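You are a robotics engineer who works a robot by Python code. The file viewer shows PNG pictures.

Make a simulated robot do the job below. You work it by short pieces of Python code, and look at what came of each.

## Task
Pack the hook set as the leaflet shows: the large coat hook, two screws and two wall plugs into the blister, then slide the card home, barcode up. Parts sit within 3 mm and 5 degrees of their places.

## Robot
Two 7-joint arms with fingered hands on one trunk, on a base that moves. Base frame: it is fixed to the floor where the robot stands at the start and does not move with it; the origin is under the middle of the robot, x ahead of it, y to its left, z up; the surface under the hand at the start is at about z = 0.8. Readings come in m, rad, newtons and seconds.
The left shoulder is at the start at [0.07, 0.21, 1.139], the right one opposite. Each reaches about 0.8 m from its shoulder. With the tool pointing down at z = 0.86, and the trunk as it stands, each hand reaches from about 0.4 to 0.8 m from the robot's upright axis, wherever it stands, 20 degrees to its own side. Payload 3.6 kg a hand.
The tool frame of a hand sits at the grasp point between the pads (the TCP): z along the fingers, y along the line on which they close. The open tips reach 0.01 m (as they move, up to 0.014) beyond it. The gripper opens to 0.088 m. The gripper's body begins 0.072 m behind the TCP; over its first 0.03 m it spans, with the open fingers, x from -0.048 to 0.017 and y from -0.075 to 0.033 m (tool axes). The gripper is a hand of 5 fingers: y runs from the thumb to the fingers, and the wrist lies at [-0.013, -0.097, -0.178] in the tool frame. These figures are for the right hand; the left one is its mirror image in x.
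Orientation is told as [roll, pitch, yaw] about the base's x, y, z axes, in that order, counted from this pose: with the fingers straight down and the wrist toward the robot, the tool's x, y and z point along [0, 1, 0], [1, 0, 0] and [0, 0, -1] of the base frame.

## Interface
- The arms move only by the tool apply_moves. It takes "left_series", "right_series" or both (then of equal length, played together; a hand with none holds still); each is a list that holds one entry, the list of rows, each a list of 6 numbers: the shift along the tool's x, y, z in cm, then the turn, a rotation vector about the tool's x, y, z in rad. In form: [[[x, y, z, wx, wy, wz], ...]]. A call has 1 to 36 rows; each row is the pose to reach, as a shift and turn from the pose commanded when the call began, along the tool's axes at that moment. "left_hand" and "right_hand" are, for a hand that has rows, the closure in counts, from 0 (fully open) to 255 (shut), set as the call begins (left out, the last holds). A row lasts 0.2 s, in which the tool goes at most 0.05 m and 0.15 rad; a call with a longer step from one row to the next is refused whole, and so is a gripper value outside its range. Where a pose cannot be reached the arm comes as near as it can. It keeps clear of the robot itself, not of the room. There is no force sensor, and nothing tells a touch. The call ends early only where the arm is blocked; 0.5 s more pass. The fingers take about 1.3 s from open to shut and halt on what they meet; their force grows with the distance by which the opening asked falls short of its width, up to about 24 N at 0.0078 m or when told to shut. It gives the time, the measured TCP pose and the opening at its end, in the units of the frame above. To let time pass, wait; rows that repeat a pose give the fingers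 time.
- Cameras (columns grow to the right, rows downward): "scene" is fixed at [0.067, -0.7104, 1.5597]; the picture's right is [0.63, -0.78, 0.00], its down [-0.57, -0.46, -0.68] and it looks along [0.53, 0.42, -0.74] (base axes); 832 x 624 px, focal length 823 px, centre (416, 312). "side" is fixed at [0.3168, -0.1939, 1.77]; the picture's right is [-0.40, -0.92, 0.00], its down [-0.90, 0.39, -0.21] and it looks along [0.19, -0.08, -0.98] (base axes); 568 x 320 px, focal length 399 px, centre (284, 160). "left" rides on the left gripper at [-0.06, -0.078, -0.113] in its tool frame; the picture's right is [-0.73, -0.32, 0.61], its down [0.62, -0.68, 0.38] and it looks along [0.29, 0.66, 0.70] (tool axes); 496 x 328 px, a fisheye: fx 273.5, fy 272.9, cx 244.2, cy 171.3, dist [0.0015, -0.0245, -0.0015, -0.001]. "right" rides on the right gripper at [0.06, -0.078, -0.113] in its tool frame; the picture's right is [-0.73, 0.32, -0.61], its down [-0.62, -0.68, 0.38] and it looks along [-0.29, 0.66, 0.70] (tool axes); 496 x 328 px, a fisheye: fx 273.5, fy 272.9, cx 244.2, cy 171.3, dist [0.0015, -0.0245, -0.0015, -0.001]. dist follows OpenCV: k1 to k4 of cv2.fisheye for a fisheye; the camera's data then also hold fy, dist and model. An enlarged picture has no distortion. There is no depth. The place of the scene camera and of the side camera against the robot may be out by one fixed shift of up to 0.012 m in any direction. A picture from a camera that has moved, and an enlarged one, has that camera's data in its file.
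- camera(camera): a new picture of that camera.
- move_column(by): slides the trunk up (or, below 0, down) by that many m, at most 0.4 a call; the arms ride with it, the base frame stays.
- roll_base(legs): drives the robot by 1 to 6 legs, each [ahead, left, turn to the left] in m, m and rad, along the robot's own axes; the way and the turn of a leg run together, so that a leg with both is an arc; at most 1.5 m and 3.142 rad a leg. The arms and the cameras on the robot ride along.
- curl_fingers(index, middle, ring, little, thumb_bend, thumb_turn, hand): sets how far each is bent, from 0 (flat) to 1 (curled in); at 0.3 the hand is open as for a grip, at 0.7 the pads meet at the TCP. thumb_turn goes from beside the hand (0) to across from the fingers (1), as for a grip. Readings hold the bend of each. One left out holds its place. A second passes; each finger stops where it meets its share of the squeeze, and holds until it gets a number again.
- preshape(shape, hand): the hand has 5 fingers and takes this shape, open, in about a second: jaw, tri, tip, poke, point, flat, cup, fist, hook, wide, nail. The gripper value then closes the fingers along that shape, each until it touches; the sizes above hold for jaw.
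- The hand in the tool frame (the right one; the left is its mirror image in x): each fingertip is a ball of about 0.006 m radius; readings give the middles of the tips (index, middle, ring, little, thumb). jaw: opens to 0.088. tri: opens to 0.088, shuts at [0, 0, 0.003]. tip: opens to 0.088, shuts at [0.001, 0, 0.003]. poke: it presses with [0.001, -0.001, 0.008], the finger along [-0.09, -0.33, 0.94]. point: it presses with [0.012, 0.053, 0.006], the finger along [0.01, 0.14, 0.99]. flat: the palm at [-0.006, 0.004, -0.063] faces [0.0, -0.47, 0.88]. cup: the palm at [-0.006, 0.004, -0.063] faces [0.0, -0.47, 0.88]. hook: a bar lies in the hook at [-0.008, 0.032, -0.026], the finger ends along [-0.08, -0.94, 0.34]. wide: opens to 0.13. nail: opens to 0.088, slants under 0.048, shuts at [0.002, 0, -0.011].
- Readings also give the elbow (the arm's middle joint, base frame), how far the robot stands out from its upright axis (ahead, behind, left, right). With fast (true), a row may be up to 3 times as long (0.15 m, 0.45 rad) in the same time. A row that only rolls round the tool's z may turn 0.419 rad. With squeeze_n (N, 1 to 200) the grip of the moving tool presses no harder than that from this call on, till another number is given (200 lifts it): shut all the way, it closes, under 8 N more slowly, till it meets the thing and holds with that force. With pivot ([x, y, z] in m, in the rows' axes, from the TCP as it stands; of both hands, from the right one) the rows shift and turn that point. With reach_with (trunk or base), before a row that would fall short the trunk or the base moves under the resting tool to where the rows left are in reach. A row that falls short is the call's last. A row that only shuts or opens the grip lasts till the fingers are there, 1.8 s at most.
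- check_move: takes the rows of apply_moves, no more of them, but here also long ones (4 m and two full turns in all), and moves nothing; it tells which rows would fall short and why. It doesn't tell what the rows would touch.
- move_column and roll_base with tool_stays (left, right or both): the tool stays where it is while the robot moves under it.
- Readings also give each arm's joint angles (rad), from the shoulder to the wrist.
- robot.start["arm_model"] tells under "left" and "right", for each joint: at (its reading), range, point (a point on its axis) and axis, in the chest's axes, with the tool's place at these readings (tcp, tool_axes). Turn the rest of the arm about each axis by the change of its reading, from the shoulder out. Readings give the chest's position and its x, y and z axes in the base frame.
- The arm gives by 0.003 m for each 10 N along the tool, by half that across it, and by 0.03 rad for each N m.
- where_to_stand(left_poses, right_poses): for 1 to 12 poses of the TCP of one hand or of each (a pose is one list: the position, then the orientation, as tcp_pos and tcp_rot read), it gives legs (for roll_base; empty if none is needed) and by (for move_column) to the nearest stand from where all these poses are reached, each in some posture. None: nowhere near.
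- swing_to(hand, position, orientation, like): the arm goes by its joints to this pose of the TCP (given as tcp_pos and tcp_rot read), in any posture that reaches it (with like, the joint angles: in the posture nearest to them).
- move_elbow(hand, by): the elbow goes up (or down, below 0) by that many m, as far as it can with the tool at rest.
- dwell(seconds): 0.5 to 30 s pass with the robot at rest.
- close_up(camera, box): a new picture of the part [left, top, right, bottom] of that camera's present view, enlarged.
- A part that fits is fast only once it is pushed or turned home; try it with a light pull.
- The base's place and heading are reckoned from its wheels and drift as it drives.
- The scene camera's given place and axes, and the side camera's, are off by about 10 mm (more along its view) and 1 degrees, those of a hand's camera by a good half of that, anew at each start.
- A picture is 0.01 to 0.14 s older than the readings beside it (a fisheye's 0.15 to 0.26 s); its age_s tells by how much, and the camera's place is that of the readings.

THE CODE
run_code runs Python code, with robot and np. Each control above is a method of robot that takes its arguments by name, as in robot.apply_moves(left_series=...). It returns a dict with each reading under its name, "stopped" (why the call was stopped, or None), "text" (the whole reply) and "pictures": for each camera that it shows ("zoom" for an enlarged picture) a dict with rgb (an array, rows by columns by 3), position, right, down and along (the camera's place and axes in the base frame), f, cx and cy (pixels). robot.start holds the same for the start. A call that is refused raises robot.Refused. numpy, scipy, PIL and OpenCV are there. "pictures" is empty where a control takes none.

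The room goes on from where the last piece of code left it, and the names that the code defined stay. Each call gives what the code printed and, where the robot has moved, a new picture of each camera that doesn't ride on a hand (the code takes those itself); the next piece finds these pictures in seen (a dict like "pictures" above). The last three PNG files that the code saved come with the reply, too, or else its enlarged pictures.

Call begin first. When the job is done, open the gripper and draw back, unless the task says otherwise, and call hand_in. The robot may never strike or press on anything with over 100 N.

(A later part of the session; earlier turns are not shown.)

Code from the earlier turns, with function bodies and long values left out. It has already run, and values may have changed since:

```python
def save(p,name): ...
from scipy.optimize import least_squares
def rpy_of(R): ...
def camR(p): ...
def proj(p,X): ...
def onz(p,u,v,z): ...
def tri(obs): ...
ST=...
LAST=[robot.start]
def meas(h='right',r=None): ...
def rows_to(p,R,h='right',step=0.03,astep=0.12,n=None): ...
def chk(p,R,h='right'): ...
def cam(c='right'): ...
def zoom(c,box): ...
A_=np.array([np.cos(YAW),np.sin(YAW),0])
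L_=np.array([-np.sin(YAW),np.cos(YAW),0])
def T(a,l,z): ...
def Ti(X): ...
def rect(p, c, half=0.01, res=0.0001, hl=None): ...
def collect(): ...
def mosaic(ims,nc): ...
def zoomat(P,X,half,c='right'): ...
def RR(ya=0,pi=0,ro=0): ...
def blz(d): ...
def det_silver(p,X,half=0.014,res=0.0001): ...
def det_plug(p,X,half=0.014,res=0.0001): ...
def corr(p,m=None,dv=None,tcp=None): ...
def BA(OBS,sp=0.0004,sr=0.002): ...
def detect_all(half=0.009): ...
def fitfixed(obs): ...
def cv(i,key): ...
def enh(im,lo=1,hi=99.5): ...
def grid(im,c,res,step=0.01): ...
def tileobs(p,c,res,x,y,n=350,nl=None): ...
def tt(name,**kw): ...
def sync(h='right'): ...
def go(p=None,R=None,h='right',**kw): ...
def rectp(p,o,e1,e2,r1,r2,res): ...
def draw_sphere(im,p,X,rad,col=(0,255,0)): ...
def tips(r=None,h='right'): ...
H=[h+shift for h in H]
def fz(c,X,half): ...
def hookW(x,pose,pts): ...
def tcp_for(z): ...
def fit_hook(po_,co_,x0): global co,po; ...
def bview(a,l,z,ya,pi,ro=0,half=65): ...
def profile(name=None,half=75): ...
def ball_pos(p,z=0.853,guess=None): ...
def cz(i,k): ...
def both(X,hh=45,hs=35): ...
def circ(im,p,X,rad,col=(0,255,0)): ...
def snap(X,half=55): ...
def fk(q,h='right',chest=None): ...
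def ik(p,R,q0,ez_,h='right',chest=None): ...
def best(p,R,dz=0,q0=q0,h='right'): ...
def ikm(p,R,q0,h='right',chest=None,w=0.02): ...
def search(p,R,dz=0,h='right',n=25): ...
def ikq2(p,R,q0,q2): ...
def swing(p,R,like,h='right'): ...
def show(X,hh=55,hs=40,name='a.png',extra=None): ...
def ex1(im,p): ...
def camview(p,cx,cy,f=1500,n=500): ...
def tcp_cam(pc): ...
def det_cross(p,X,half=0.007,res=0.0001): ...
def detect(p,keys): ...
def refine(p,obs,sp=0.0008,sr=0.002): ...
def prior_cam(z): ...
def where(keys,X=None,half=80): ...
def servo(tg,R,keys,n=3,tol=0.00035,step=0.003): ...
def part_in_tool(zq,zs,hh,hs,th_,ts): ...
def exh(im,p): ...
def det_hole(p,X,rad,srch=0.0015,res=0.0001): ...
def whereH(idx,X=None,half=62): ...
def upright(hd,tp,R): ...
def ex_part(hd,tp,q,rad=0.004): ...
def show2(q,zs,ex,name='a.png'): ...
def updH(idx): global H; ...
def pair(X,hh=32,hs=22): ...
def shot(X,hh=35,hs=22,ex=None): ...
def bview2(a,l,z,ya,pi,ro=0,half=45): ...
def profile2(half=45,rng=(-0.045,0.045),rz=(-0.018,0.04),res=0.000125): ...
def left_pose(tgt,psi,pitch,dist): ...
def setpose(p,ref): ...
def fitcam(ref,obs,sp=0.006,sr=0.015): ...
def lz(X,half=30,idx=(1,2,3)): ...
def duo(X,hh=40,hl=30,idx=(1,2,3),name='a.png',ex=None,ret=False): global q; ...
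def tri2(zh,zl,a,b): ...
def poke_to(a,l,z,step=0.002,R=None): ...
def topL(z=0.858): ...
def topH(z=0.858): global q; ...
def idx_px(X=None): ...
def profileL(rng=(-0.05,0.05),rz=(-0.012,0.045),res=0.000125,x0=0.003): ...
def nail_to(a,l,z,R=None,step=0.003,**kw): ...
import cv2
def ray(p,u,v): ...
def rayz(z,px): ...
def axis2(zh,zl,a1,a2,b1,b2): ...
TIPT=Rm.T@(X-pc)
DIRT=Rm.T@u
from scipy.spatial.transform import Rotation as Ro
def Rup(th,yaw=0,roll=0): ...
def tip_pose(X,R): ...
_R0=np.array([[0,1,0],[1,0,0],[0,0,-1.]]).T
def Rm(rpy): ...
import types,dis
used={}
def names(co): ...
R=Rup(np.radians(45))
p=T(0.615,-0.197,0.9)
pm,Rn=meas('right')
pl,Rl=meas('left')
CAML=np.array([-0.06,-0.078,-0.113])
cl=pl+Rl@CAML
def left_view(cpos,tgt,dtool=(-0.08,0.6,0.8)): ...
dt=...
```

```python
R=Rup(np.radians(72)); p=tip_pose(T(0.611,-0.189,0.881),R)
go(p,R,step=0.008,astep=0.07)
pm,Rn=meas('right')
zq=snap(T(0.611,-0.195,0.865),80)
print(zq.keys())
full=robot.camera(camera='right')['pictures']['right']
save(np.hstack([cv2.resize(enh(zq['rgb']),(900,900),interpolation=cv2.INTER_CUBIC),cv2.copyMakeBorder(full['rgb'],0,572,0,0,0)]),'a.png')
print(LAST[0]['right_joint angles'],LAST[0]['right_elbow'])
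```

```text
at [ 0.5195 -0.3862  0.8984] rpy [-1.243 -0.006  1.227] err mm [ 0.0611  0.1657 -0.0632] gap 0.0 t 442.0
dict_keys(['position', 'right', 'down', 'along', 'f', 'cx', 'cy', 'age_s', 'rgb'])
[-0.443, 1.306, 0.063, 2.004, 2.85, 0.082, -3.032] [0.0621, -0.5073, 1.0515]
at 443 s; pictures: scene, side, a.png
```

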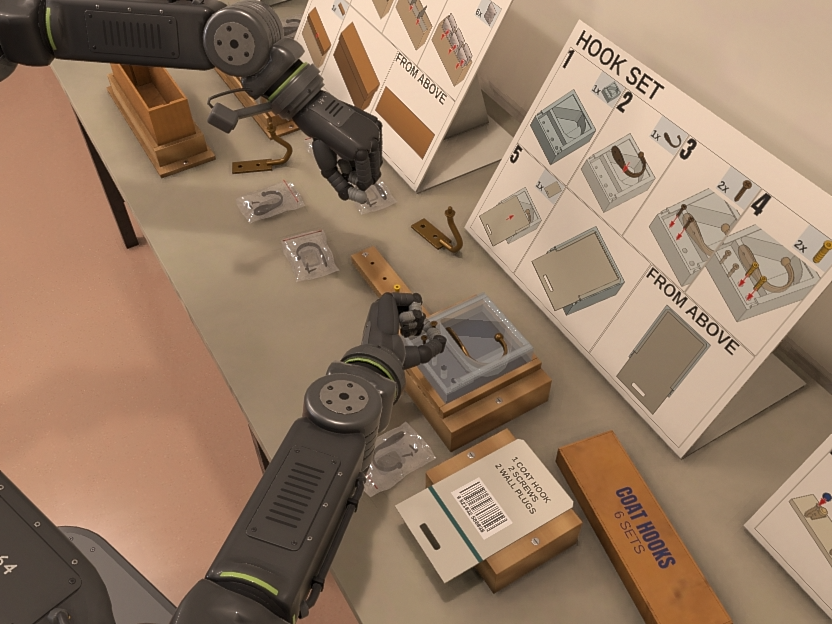

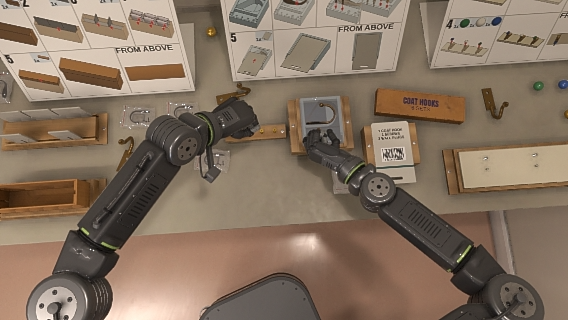

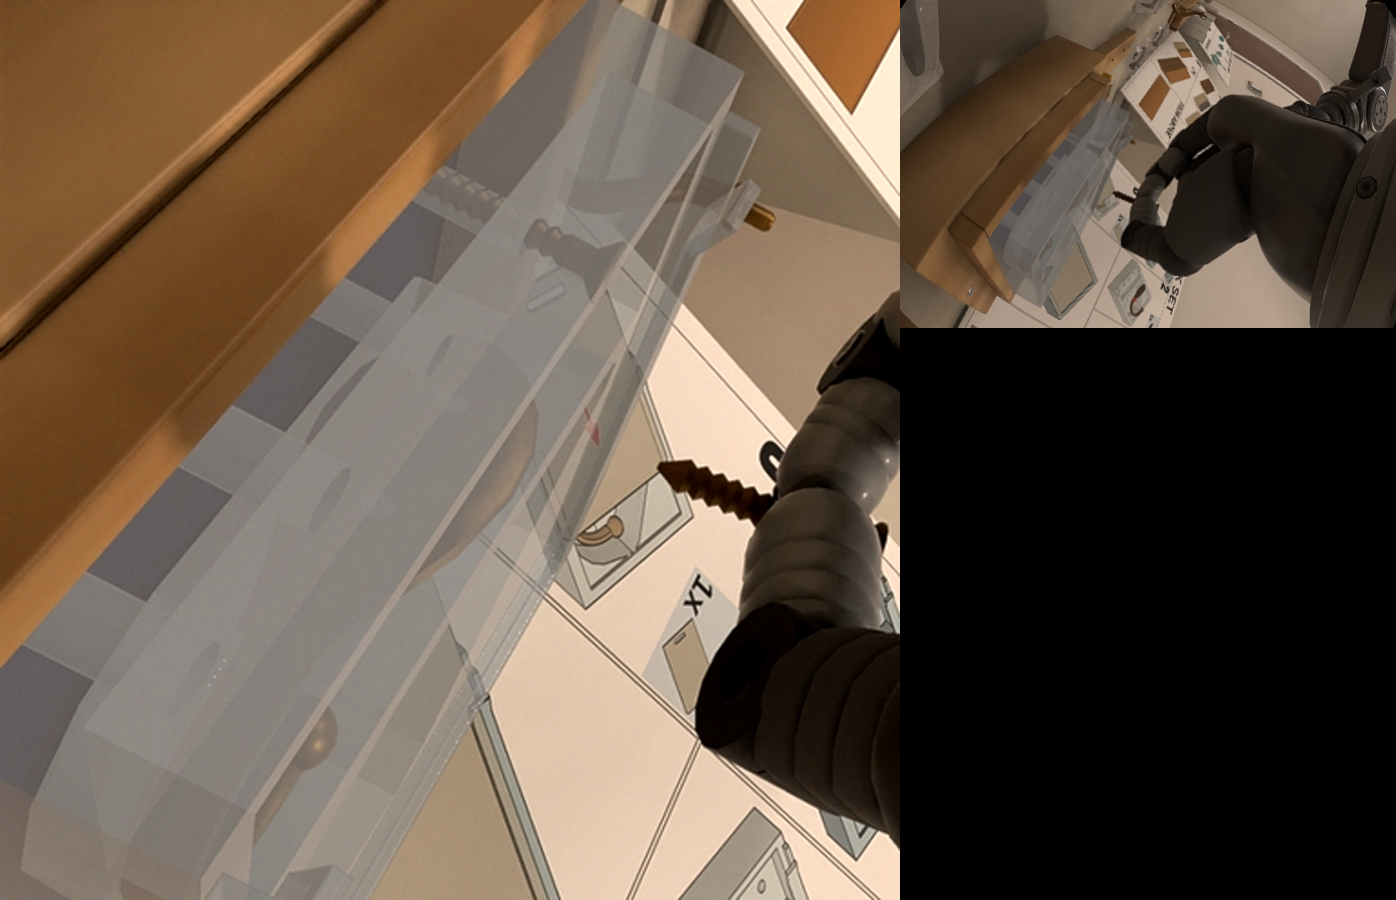

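```python
def marks(z,pts,S,im=None):
    im=cv2.resize(enh(z['rgb']),(S,S),interpolation=cv2.INTER_CUBIC) if im is None else im
    im=np.ascontiguousarray(im); s_=S/z['rgb'].shape[1]
    for X_,col in pts:
        uv=np.array(proj(z,X_))[:2]; cv2.circle(im,(int(round((uv[0]+.5)*s_-.5)),int(round((uv[1]+.5)*s_-.5))),2,col,-1)
    return im
tipw=pm+Rn@TIPT
print(Ti(tipw))
zs=fz('scene',T(0.611,-0.195,0.868),30)
zl=lz(T(0.611,-0.195,0.865),36,idx=())  if False else None
print(zs['rgb'].shape)
for nm_,X_ in [('h0',H[0]),('h1',H[1]),('h2',H[2]),('h3',H[3]),('tip',tipw)]:
    print(nm_,np.array(proj(zq,X_))[:2]*900/496)
im=cv2.resize(enh(zs['rgb']),(832,832*zs['rgb'].shape[0]//zs['rgb'].shape[1]),interpolation=cv2.INTER_CUBIC)
s_=832/zs['rgb'].shape[1]
for X_ in list(H)+[tipw]:
    uv=np.array(proj(zs,X_))[:2]*s_; cv2.circle(im,(int(uv[0]),int(uv[1])),2,(255,0,0),-1)
save(im,'a.png')
for dz in [0.015,0.026]:
    print(chk(ST['right']['p']-np.array([0,0,dz]),ST['right']['R'],'right'))
```

```text
[ 0.6108 -0.1887  0.881 ]
(624, 832, 3)
h0 [[533.1434 228.1307]]
h1 [[442.0435 347.889 ]]
h2 [[332.7828 492.1233]]
h3 [[195.3076 672.2509]]
tip [[669.2465 463.3281]]
Traceback (most recent call last):
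  File "code102", line 18, in <module>
    uv=np.array(proj(zs,X_))[:2]*s_; cv2.circle(im,(int(uv[0]),int(uv[1])),2,(255,0,0),-1)
                                                    ~~~^^^^^^^
TypeError: only length-1 arrays can be converted to Python scalars
at 443 s; pictures: 1142_zoom.png
```

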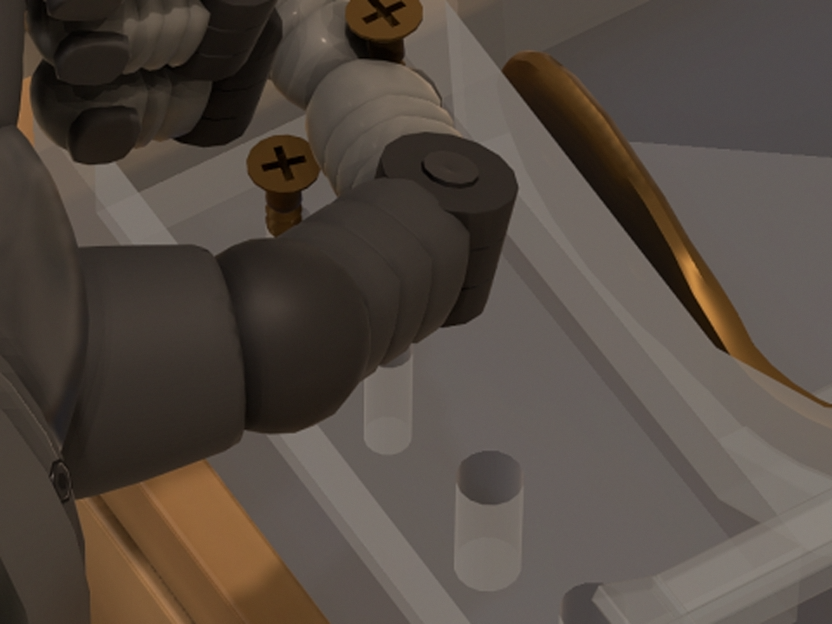

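```python
for dz in [0.015,0.028]:
    print(chk(ST['right']['p']-np.array([0,0,dz]),ST['right']['R'],'right'))
def pj(z,X_): return np.array(proj(z,X_)).reshape(-1)[:2]
def view2(Xh,Xs,hh=55,hs=28):
    zq=snap(Xh,hh); zs=fz('scene',Xs,hs)
    a_=cv2.resize(enh(zq['rgb']),(744,744),interpolation=cv2.INTER_CUBIC); b_=cv2.resize(enh(zs['rgb']),(992,744),interpolation=cv2.INTER_CUBIC)
    save(np.hstack([a_,b_]),'a.png'); return zq,zs
R=ST['right']['R']; go(tip_pose(T(0.611,-0.189,0.868),R),R,step=0.003)
print(LAST[0]['right_joint angles'],LAST[0]['right_elbow'])
pm,Rn=meas('right')
zq,zs=view2(T(0.611,-0.192,0.866),T(0.611,-0.19,0.872),60,30)
for nm_,X_ in [('h0',H[0]),('h1',H[1]),('h2',H[2]),('h3',H[3]),('tip',pm+Rn@TIPT),('head',pm+Rn@(TIPT-0.025*DIRT))]:
    print(nm_,pj(zq,X_)*1.5,pj(zs,X_)*744/624+[744,0])
```

```text
every row is in reach
right fingertips at the last pose, as now bent (base frame): [[0.512, -0.378, 0.884], [0.478, -0.374, 0.906], [0.476, -0.375, 0.921], [0.475, -0.376, 0.931], [0.506, -0.388, 0.885]]
every row is in reach
right fingertips at the last pose, as now bent (base frame): [[0.512, -0.378, 0.871], [0.478, -0.374, 0.893], [0.476, -0.375, 0.908], [0.475, -0.376, 0.918], [0.506, -0.388, 0.872]]
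at [ 0.5193 -0.3861  0.8868] rpy [-1.255  0.     1.231] err mm [-0.1389  0.2657  1.3368] gap 0.0 t 444.7
[-0.403, 1.269, 0.014, 1.977, 2.81, 0.065, -3.03] [0.0616, -0.5016, 1.0377]
h0 [387.8408 134.2951] [1120.8733  329.7042]
h1 [292.4383 278.0335] [1238.634  479.922]
h2 [178.6234 450.5101] [1357.567   632.9741]
h3 [ 36.0319 664.8705] [1480.4459  791.5514]
tip [437.1765 350.7059] [1235.5217  382.5352]
head [669.9091 492.0402] [1272.0788  177.3638]
at 445 s; pictures: scene, side, a.png
```

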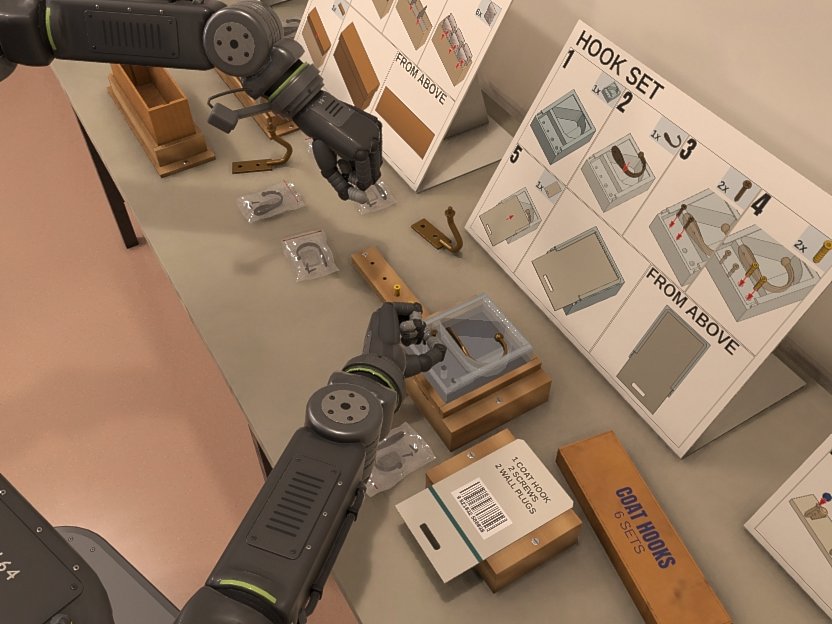

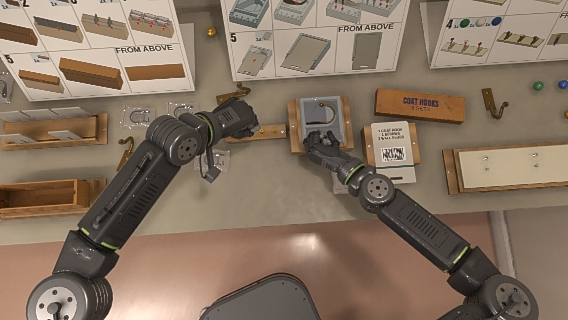

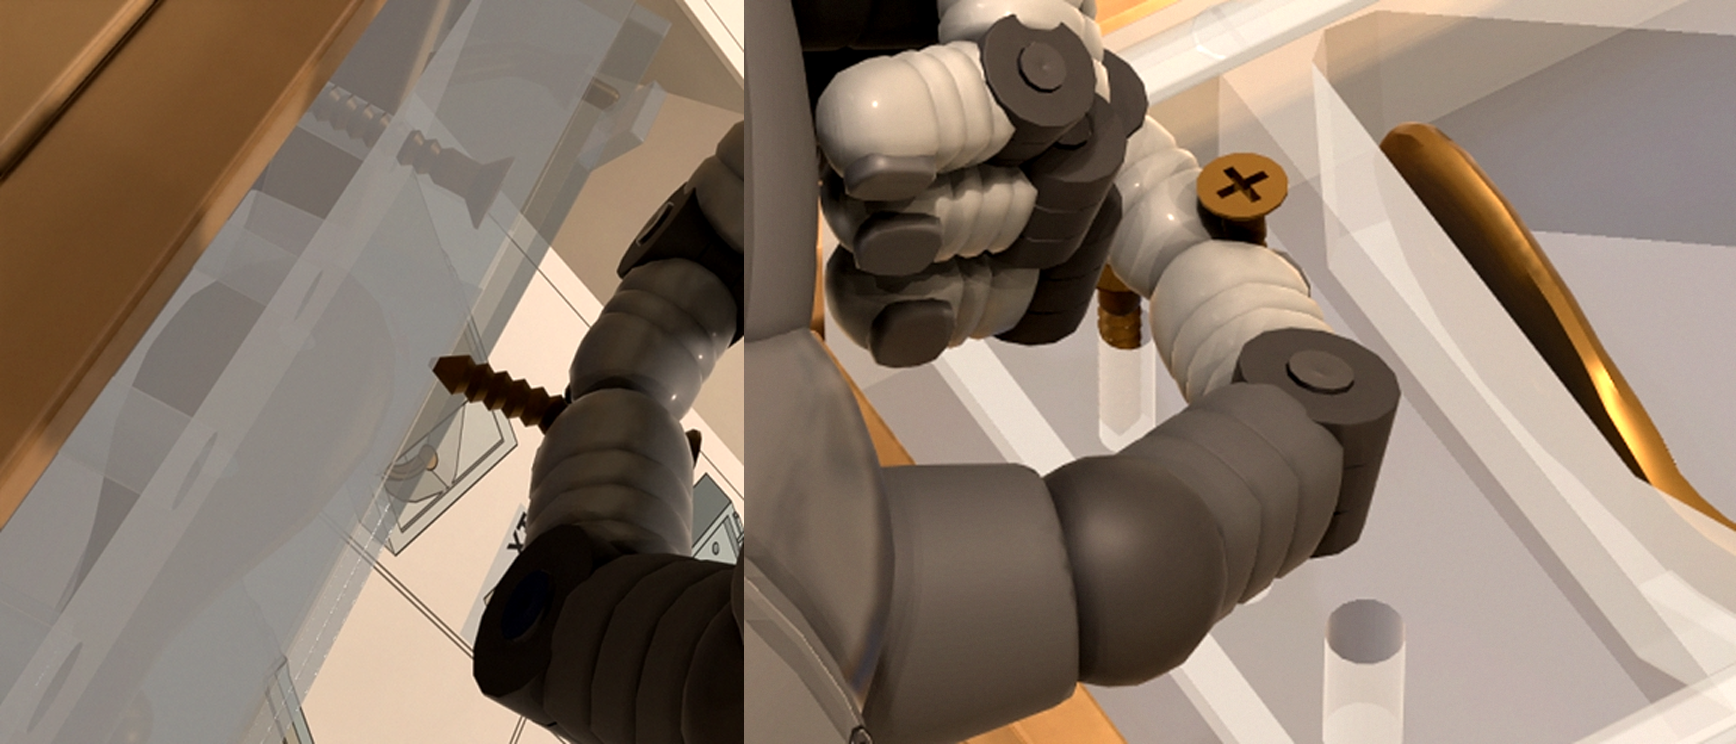

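```python
def regq(zq,obs,S=1.5,sp=0.002,sr=0.004):
    def mk(v):
        z_=dict(zq); Q=Ro.from_rotvec(v[3:]).as_matrix()
        z_['position']=np.array(zq['position'])+v[:3]
        for k_ in ['right','down','along']: z_[k_]=Q@np.array(zq[k_])
        return z_
    def res(v):
        z_=mk(v); return np.concatenate([(pj(z_,X_)*S-np.array(uv))/1.5 for X_,uv in obs]+[v[:3]/sp,v[3:]/sr])
    s_=least_squares(res,np.zeros(6),x_scale=1e-3); print('reg',np.round([s_.x[:3]@A_*1e3,s_.x[:3]@L_*1e3,s_.x[2]*1e3],2),s_.x[3:],np.round(s_.fun[:2*len(obs)]*1.5,1))
    return mk(s_.x)
def scn(zs,px): return (px[0]-744)*624/744,px[1]*624/744
def est(zq,zs,obs,tip_px,sh_px,sobs,head_px,shank_px=None):
    z1=regq(zq,obs)
    o1,d1=rayz(z1,tip_px); _,d2=rayz(z1,sh_px); n1=np.cross(d1,d2); n1/=np.linalg.norm(n1)
    dist=np.linalg.norm(TIPT-np.array([0.06,-0.078,-0.113]))
    tipA=o1+d1*dist
    offs=np.mean([np.array(scn(zs,uv))-pj(zs,X_) for X_,uv in sobs],0)
    o2,dh=ray(zs,*(np.array(scn(zs,head_px))-offs))
    head=o2+dh*((o1-o2)@n1)/(dh@n1)
    print('tip (known depth)',Ti(tipA)*1e3,'head',Ti(head)*1e3,'len',np.linalg.norm(head-tipA)*1e3)
    if shank_px is not None:
        _,ds=ray(zs,*(np.array(scn(zs,shank_px))-offs)); n2=np.cross(dh,ds); n2/=np.linalg.norm(n2)
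        tipB=o1+d1*((o2-o1)@n2)/(d1@n2); print('tip (scene axis)',Ti(tipB)*1e3,np.linalg.norm(head-tipB)*1e3)
    return tipA,head,z1
tA,hd,z1=est(zq,zs,[(H[1],(305,290)),(H[2],(194,468)),(H[3],(56,688))],(432,365),(550,413),[(H[2],(1366,631))],(1243,186),(1239,235))
print(Ti(H[1])*1e3, pj(z1,H[0])*1.5)
```

```text
reg [ 0.53  1.01 -2.17] [ 0.0066 -0.0014 -0.001 ] [ 1.4  1.5  0.6 -0.3 -1.7 -1. ]
tip (known depth) [ 612.2052 -188.9604  867.7968] head [ 611.8315 -186.4357  892.8323] len 25.165223777068228
tip (scene axis) [ 605.542  -193.4964  867.8785] 26.685234634615743
[ 611.3177 -188.786   855.133 ] [400.0025 144.8453]
at 445 s; pictures: none, as the robot has not moved
```

```python
zs2=fz('scene',hd-np.array([0,0,0.004]),12)
zl=lz(T(0.611,-0.19,0.868),36,idx=(2,3))
a_=cv2.resize(enh(zl['rgb']),(744,744),interpolation=cv2.INTER_CUBIC)
g=(255*(zs2['rgb']/255.)**0.5).astype(np.uint8)
b_=cv2.resize(g,(992,744),interpolation=cv2.INTER_CUBIC)
save(np.hstack([a_,b_]),'a.png')
print(pj(zl,tA)*1.5,pj(zl,H[1])*1.5,pj(zl,H[2])*1.5)
```

```text
[331.2222 409.1333] [386.2269 472.6504] [392.4652 352.7105]
at 445 s; pictures: a.png
```

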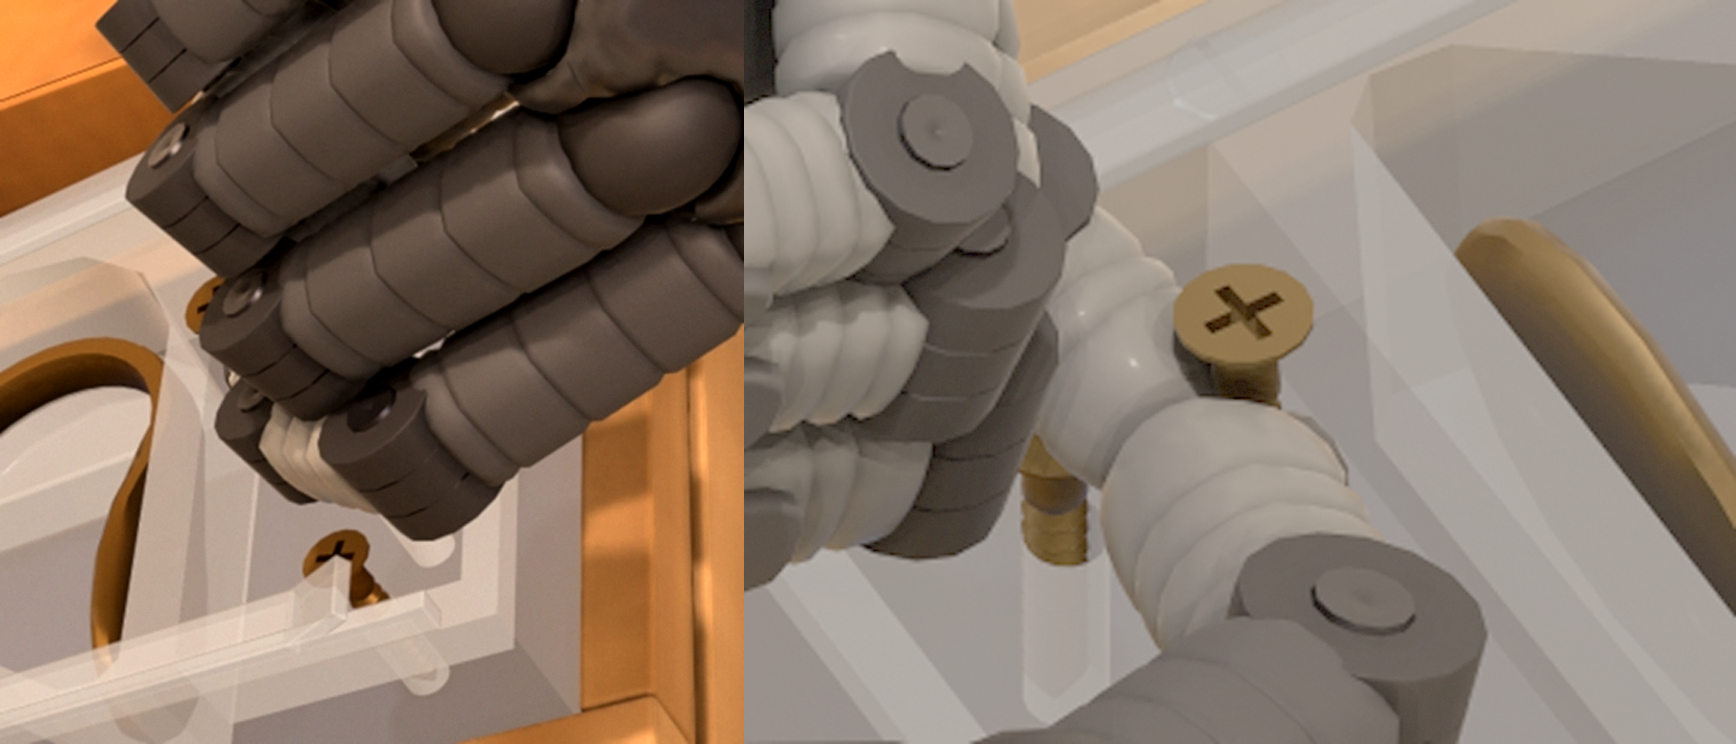

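```python
TIPT0=TIPT.copy(); DIRT0=DIRT.copy()
TIPT=Rn.T@(tA-pm); DIRT=Rn.T@(tA-hd); DIRT/=np.linalg.norm(DIRT); print(TIPT,DIRT)
R=Rup(np.radians(71),0,0.08); print(R@DIRT@A_,R@DIRT@L_)
p=tip_pose(T(0.6113,-0.1888,0.866),R); print(chk(p,R,'right'))
go(p,R,step=0.002,astep=0.02)
go(tip_pose(T(0.6113,-0.1888,0.859),R),R,step=0.002)
print(LAST[0]['right_joint angles'],LAST[0]['right_elbow'])
pm,Rn=meas('right')
zq,zs=view2(T(0.611,-0.192,0.862),T(0.611,-0.19,0.868),60,30)
for nm_,X_ in [('h0',H[0]),('h1',H[1]),('h2',H[2]),('h3',H[3]),('tip',pm+Rn@TIPT),('head',pm+Rn@(TIPT-0.025*DIRT))]:
    print(nm_,pj(zq,X_)*1.5,pj(zs,X_)*744/624+[744,0])
print(Ti(pm+Rn@TIPT))
```

```text
[ 0.0203 -0.0012 -0.0008] [ 0.9412 -0.1004  0.3226]
-0.001407410048887727 -0.020565616086417073
every row is in reach
right fingertips at the last pose, as now bent (base frame): [[0.51, -0.379, 0.886], [0.477, -0.376, 0.907], [0.475, -0.379, 0.922], [0.474, -0.381, 0.933], [0.505, -0.389, 0.886]]
at [ 0.5185 -0.3872  0.8847] rpy [-1.236 -0.081  1.23 ] err mm [ 0.2339  0.0053 -0.2243] gap 0.0 t 447.0
at [ 0.518  -0.3879  0.8788] rpy [-1.237 -0.081  1.231] err mm [-0.2661 -0.6947  0.8757] gap 0.0 t 448.1
[-0.401, 1.192, 0.037, 1.941, 2.796, -0.01, -3.005] [0.0527, -0.4962, 1.0184]
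h0 [398.7831 146.7689] [1120.8733  304.9042]
h1 [325.7294 302.0775] [1238.634  455.122]
h2 [239.018  488.0617] [1357.567   608.1741]
h3 [130.4039 718.756 ] [1480.4459  766.7514]
tip [373.0112 329.9194] [1243.2407  428.0395]
head [632.5979 437.5268] [1244.7209  244.3596]
[ 0.6112 -0.1896  0.8599]
at 449 s; pictures: scene, side, a.png
```

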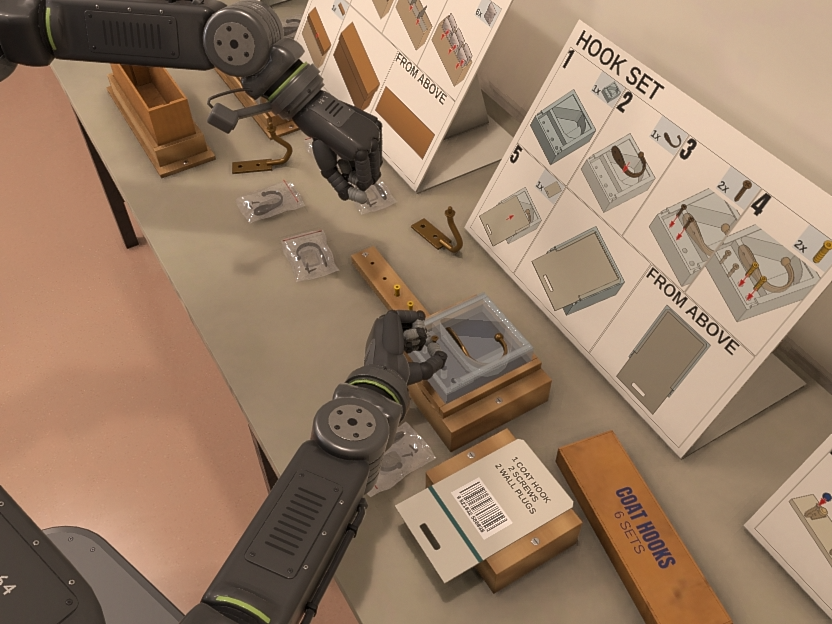

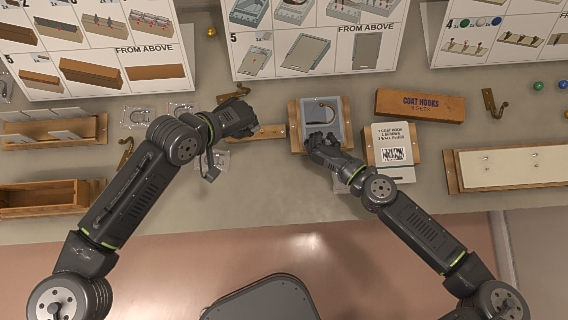

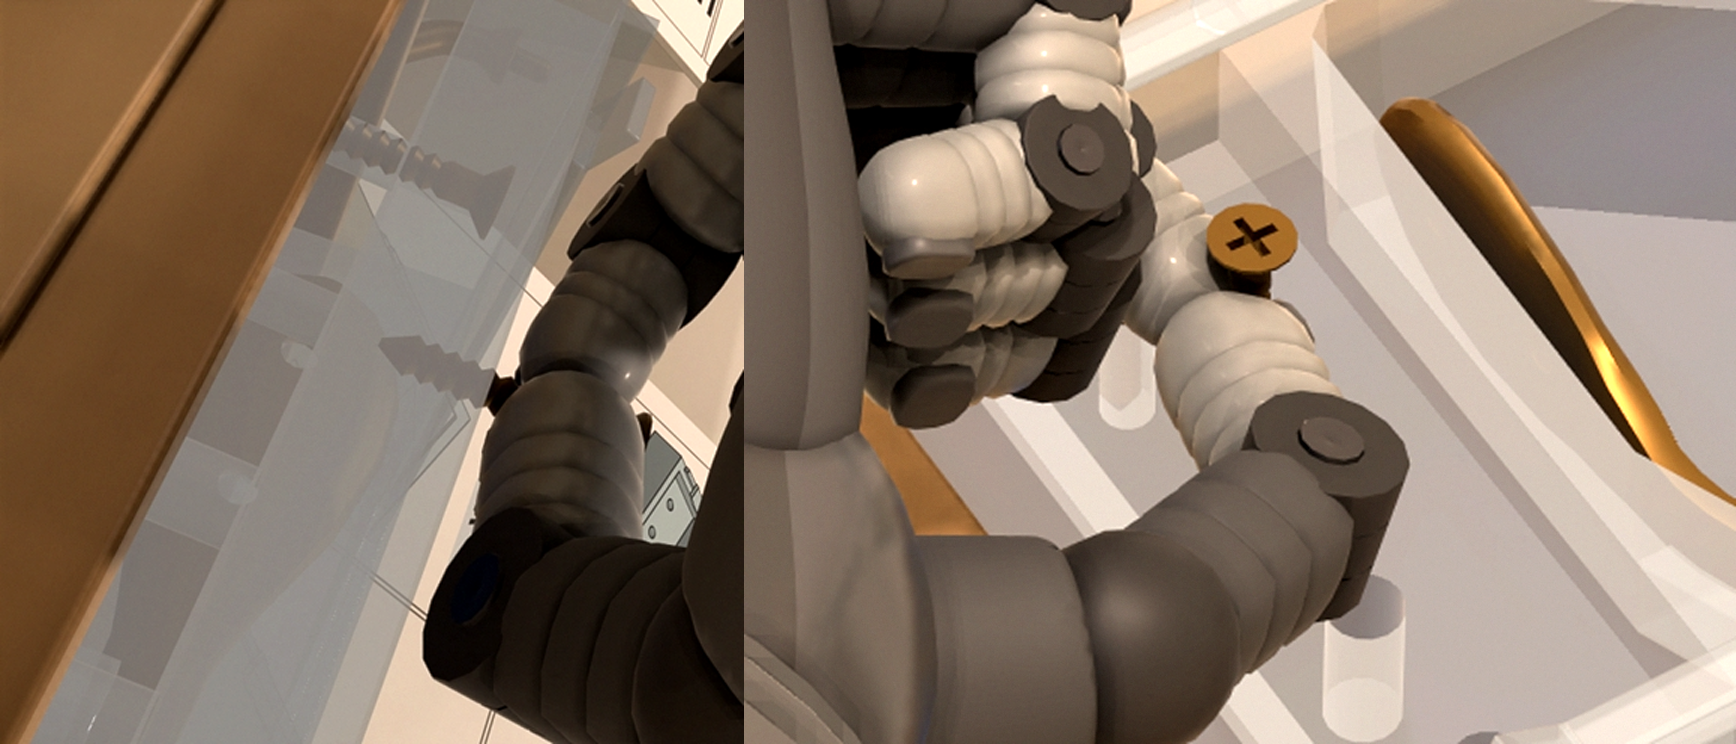

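```python
def stretch(img,lo=5,hi=80):
    g=img.astype(float); out_=np.zeros_like(g)
    m=g.mean(2); sel=m[(np.abs(g[...,0]-g[...,2])<0.2*m+2)&(m>25)]
    a0,a1=np.percentile(sel,[lo,hi]); return np.clip((g-a0)/(a1-a0)*200+25,0,255).astype(np.uint8)
z3=snap(T(0.611,-0.19,0.856),48)
im=cv2.resize(stretch(z3['rgb'],10,90),(992,992),interpolation=cv2.INTER_CUBIC)
im2=im.copy()
for i_ in range(3):
    for dz in [0,-0.004,-0.008]:
        uv=pj(z3,H[i_]+[0,0,dz])*2; cv2.circle(im2,(int(uv[0]),int(uv[1])),3,(255,0,0),-1)
save(np.hstack([im,im2]),'a.png')
print([pj(z3,h_)*2 for h_ in H])
```

```text
[array([625.3926, 205.387 ]), array([501.875 , 467.9482]), array([355.2654, 782.3681]), array([ 171.6238, 1172.3729])]
at 449 s; pictures: scene, side, a.png
```

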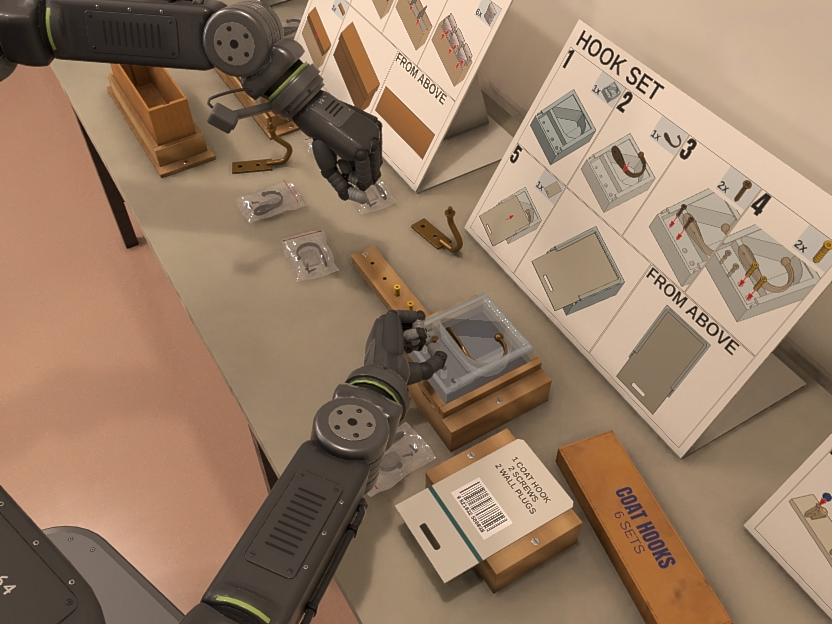

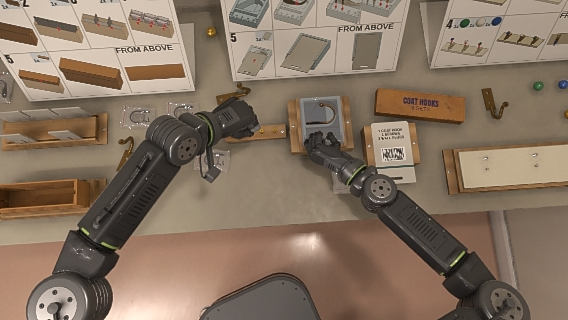

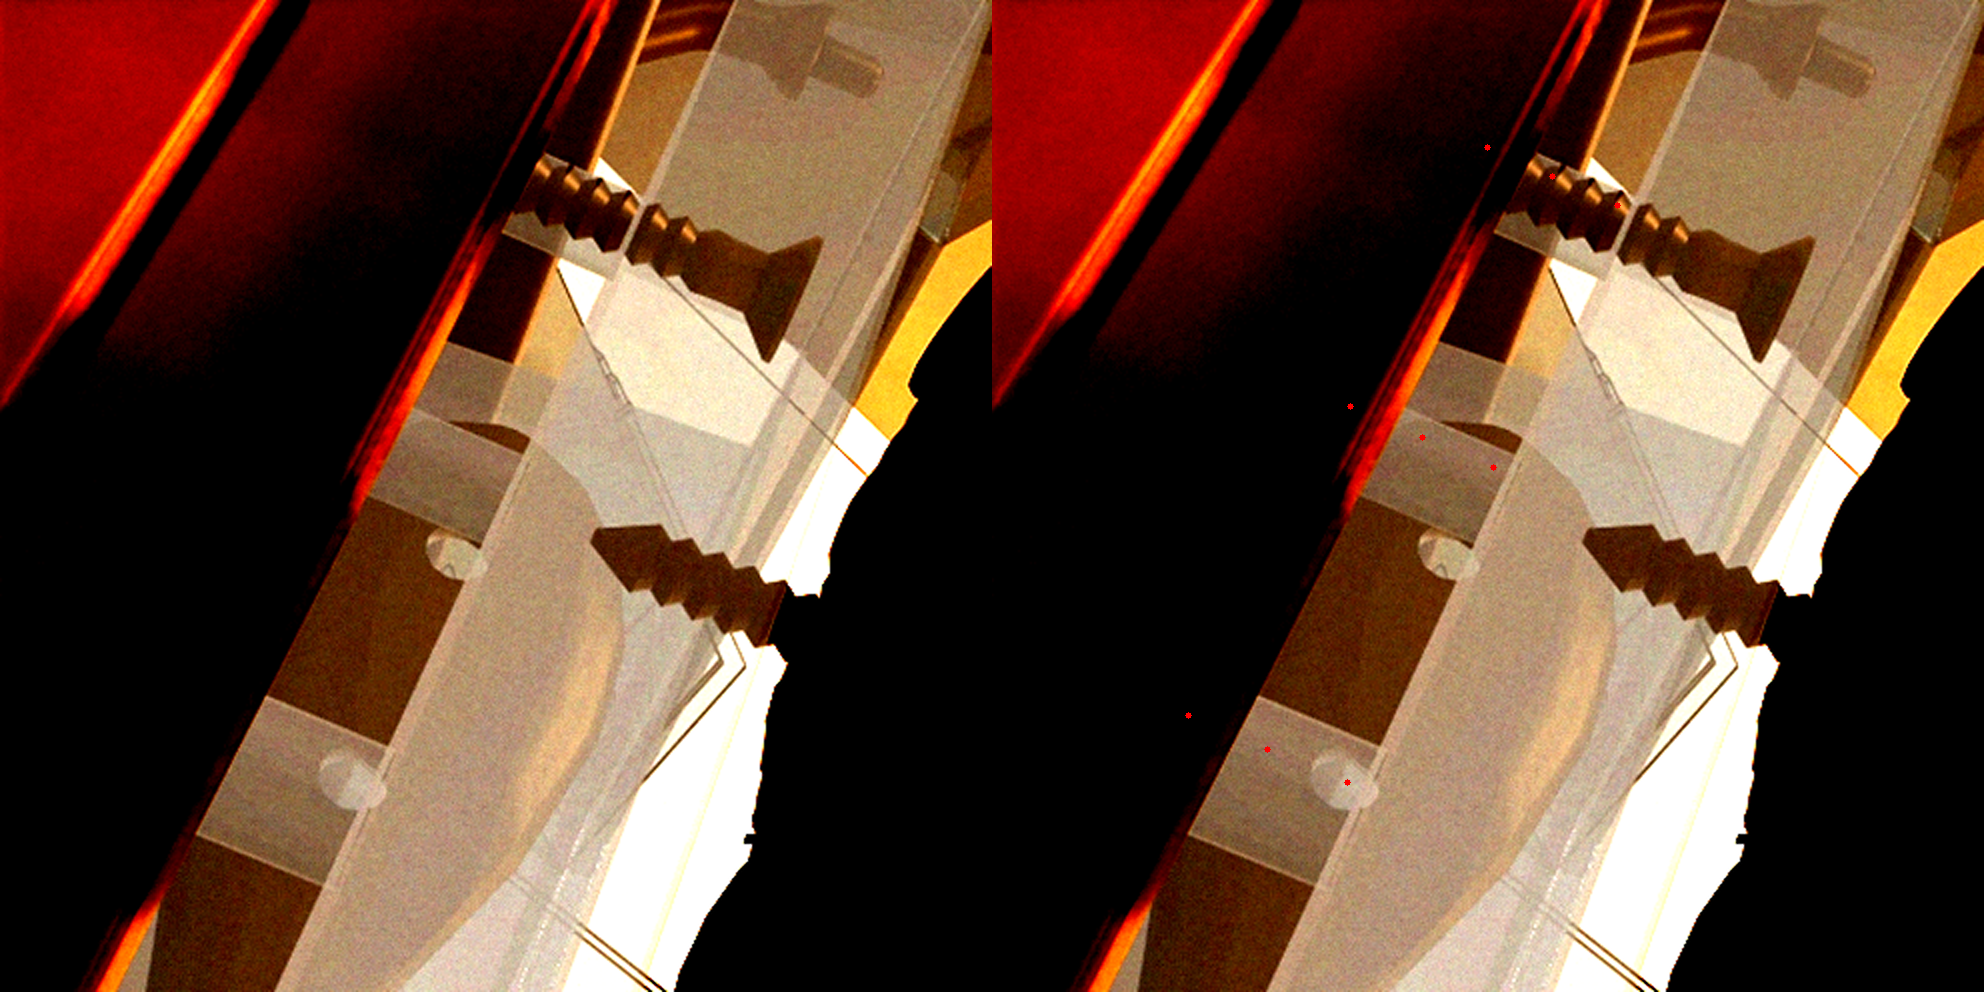

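```python
R=ST['right']['R']
go(ST['right']['p']+np.array([0,0,-0.0065])+L_*0.0003,R,step=0.0015)
pm,Rn=meas('right'); print(Ti(pm+Rn@TIPT), LAST[0]['right_fingertips'])
def view3(Xh,Xs,hh=60,hs=30):
    zq=snap(Xh,hh); zs=fz('scene',Xs,hs)
    g=(255*(zq['rgb']/255.)**0.6).astype(np.uint8)
    a_=cv2.resize((0.5*stretch(zq['rgb'],10,90)+0.5*g).astype(np.uint8),(744,744),interpolation=cv2.INTER_CUBIC); b_=cv2.resize(enh(zs['rgb']),(992,744),interpolation=cv2.INTER_CUBIC)
    save(np.hstack([a_,b_]),'a.png'); return zq,zs
zq,zs=view3(T(0.611,-0.19,0.86),T(0.611,-0.19,0.868),60,30)
```

```text
at [ 0.5185 -0.3871  0.8721] rpy [-1.236 -0.08   1.228] err mm [ 0.1325 -0.1771  0.6757] gap 0.0 t 450.6
[ 0.6114 -0.1886  0.8532] [[0.0032, 0.0046, -0.0102], [-0.0071, -0.002, -0.0479], [-0.0213, -0.0035, -0.0535], [-0.0312, -0.0047, -0.0577], [0.0031, -0.0058, -0.0121]]
at 451 s; pictures: scene, side, a.png
```

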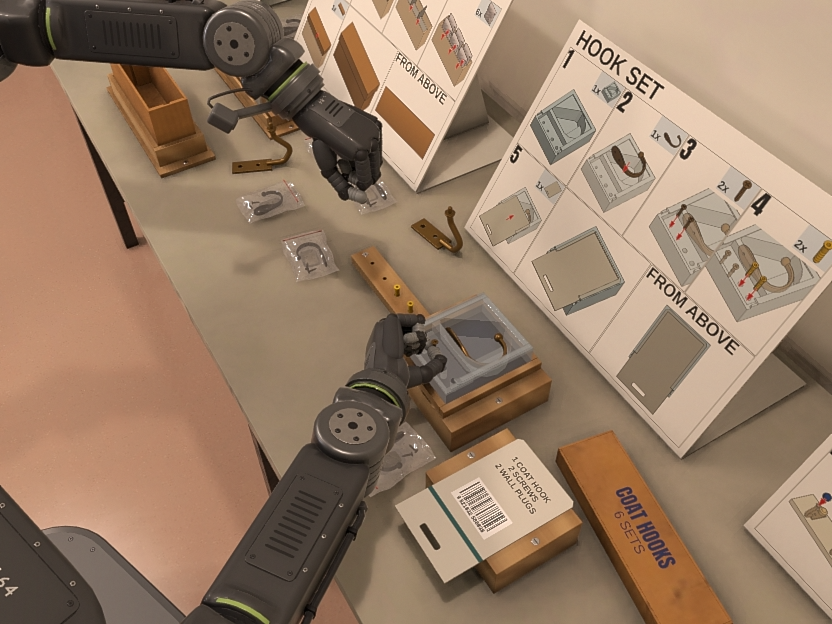

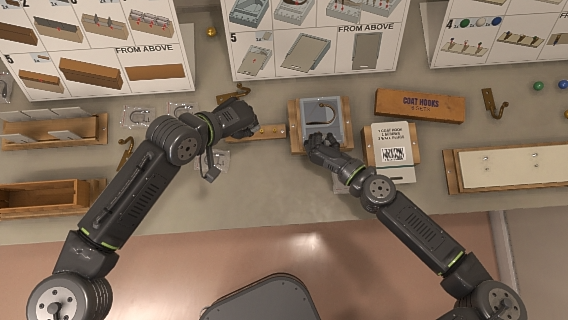

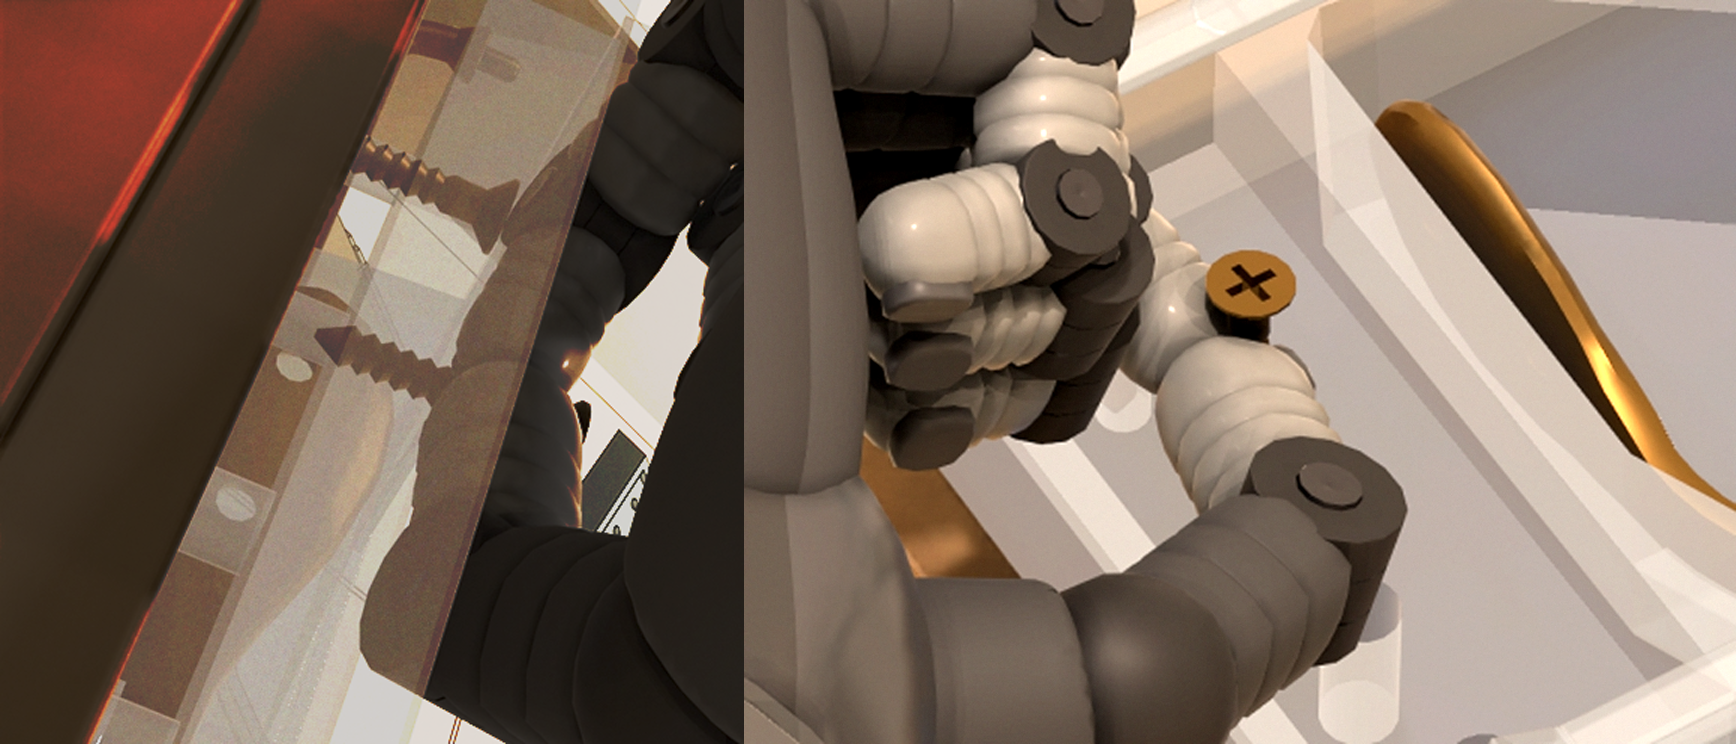

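```python
r=robot.apply_moves(right_series=[[[0,0,0,0,0,0]]*3],right_hand=238); LAST[0]=r
print(r['right_finger_gap'],r['right_fingertips'])
zq,zs=view3(T(0.611,-0.19,0.86),T(0.611,-0.19,0.868),60,30)
```

```text
0.0065 [[0.0033, 0.0089, -0.0105], [-0.0064, -0.0028, -0.0396], [-0.0203, -0.0055, -0.0464], [-0.0314, -0.0076, -0.0528], [0.001, -0.0099, -0.0123]]
at 453 s; pictures: scene, side, a.png
```

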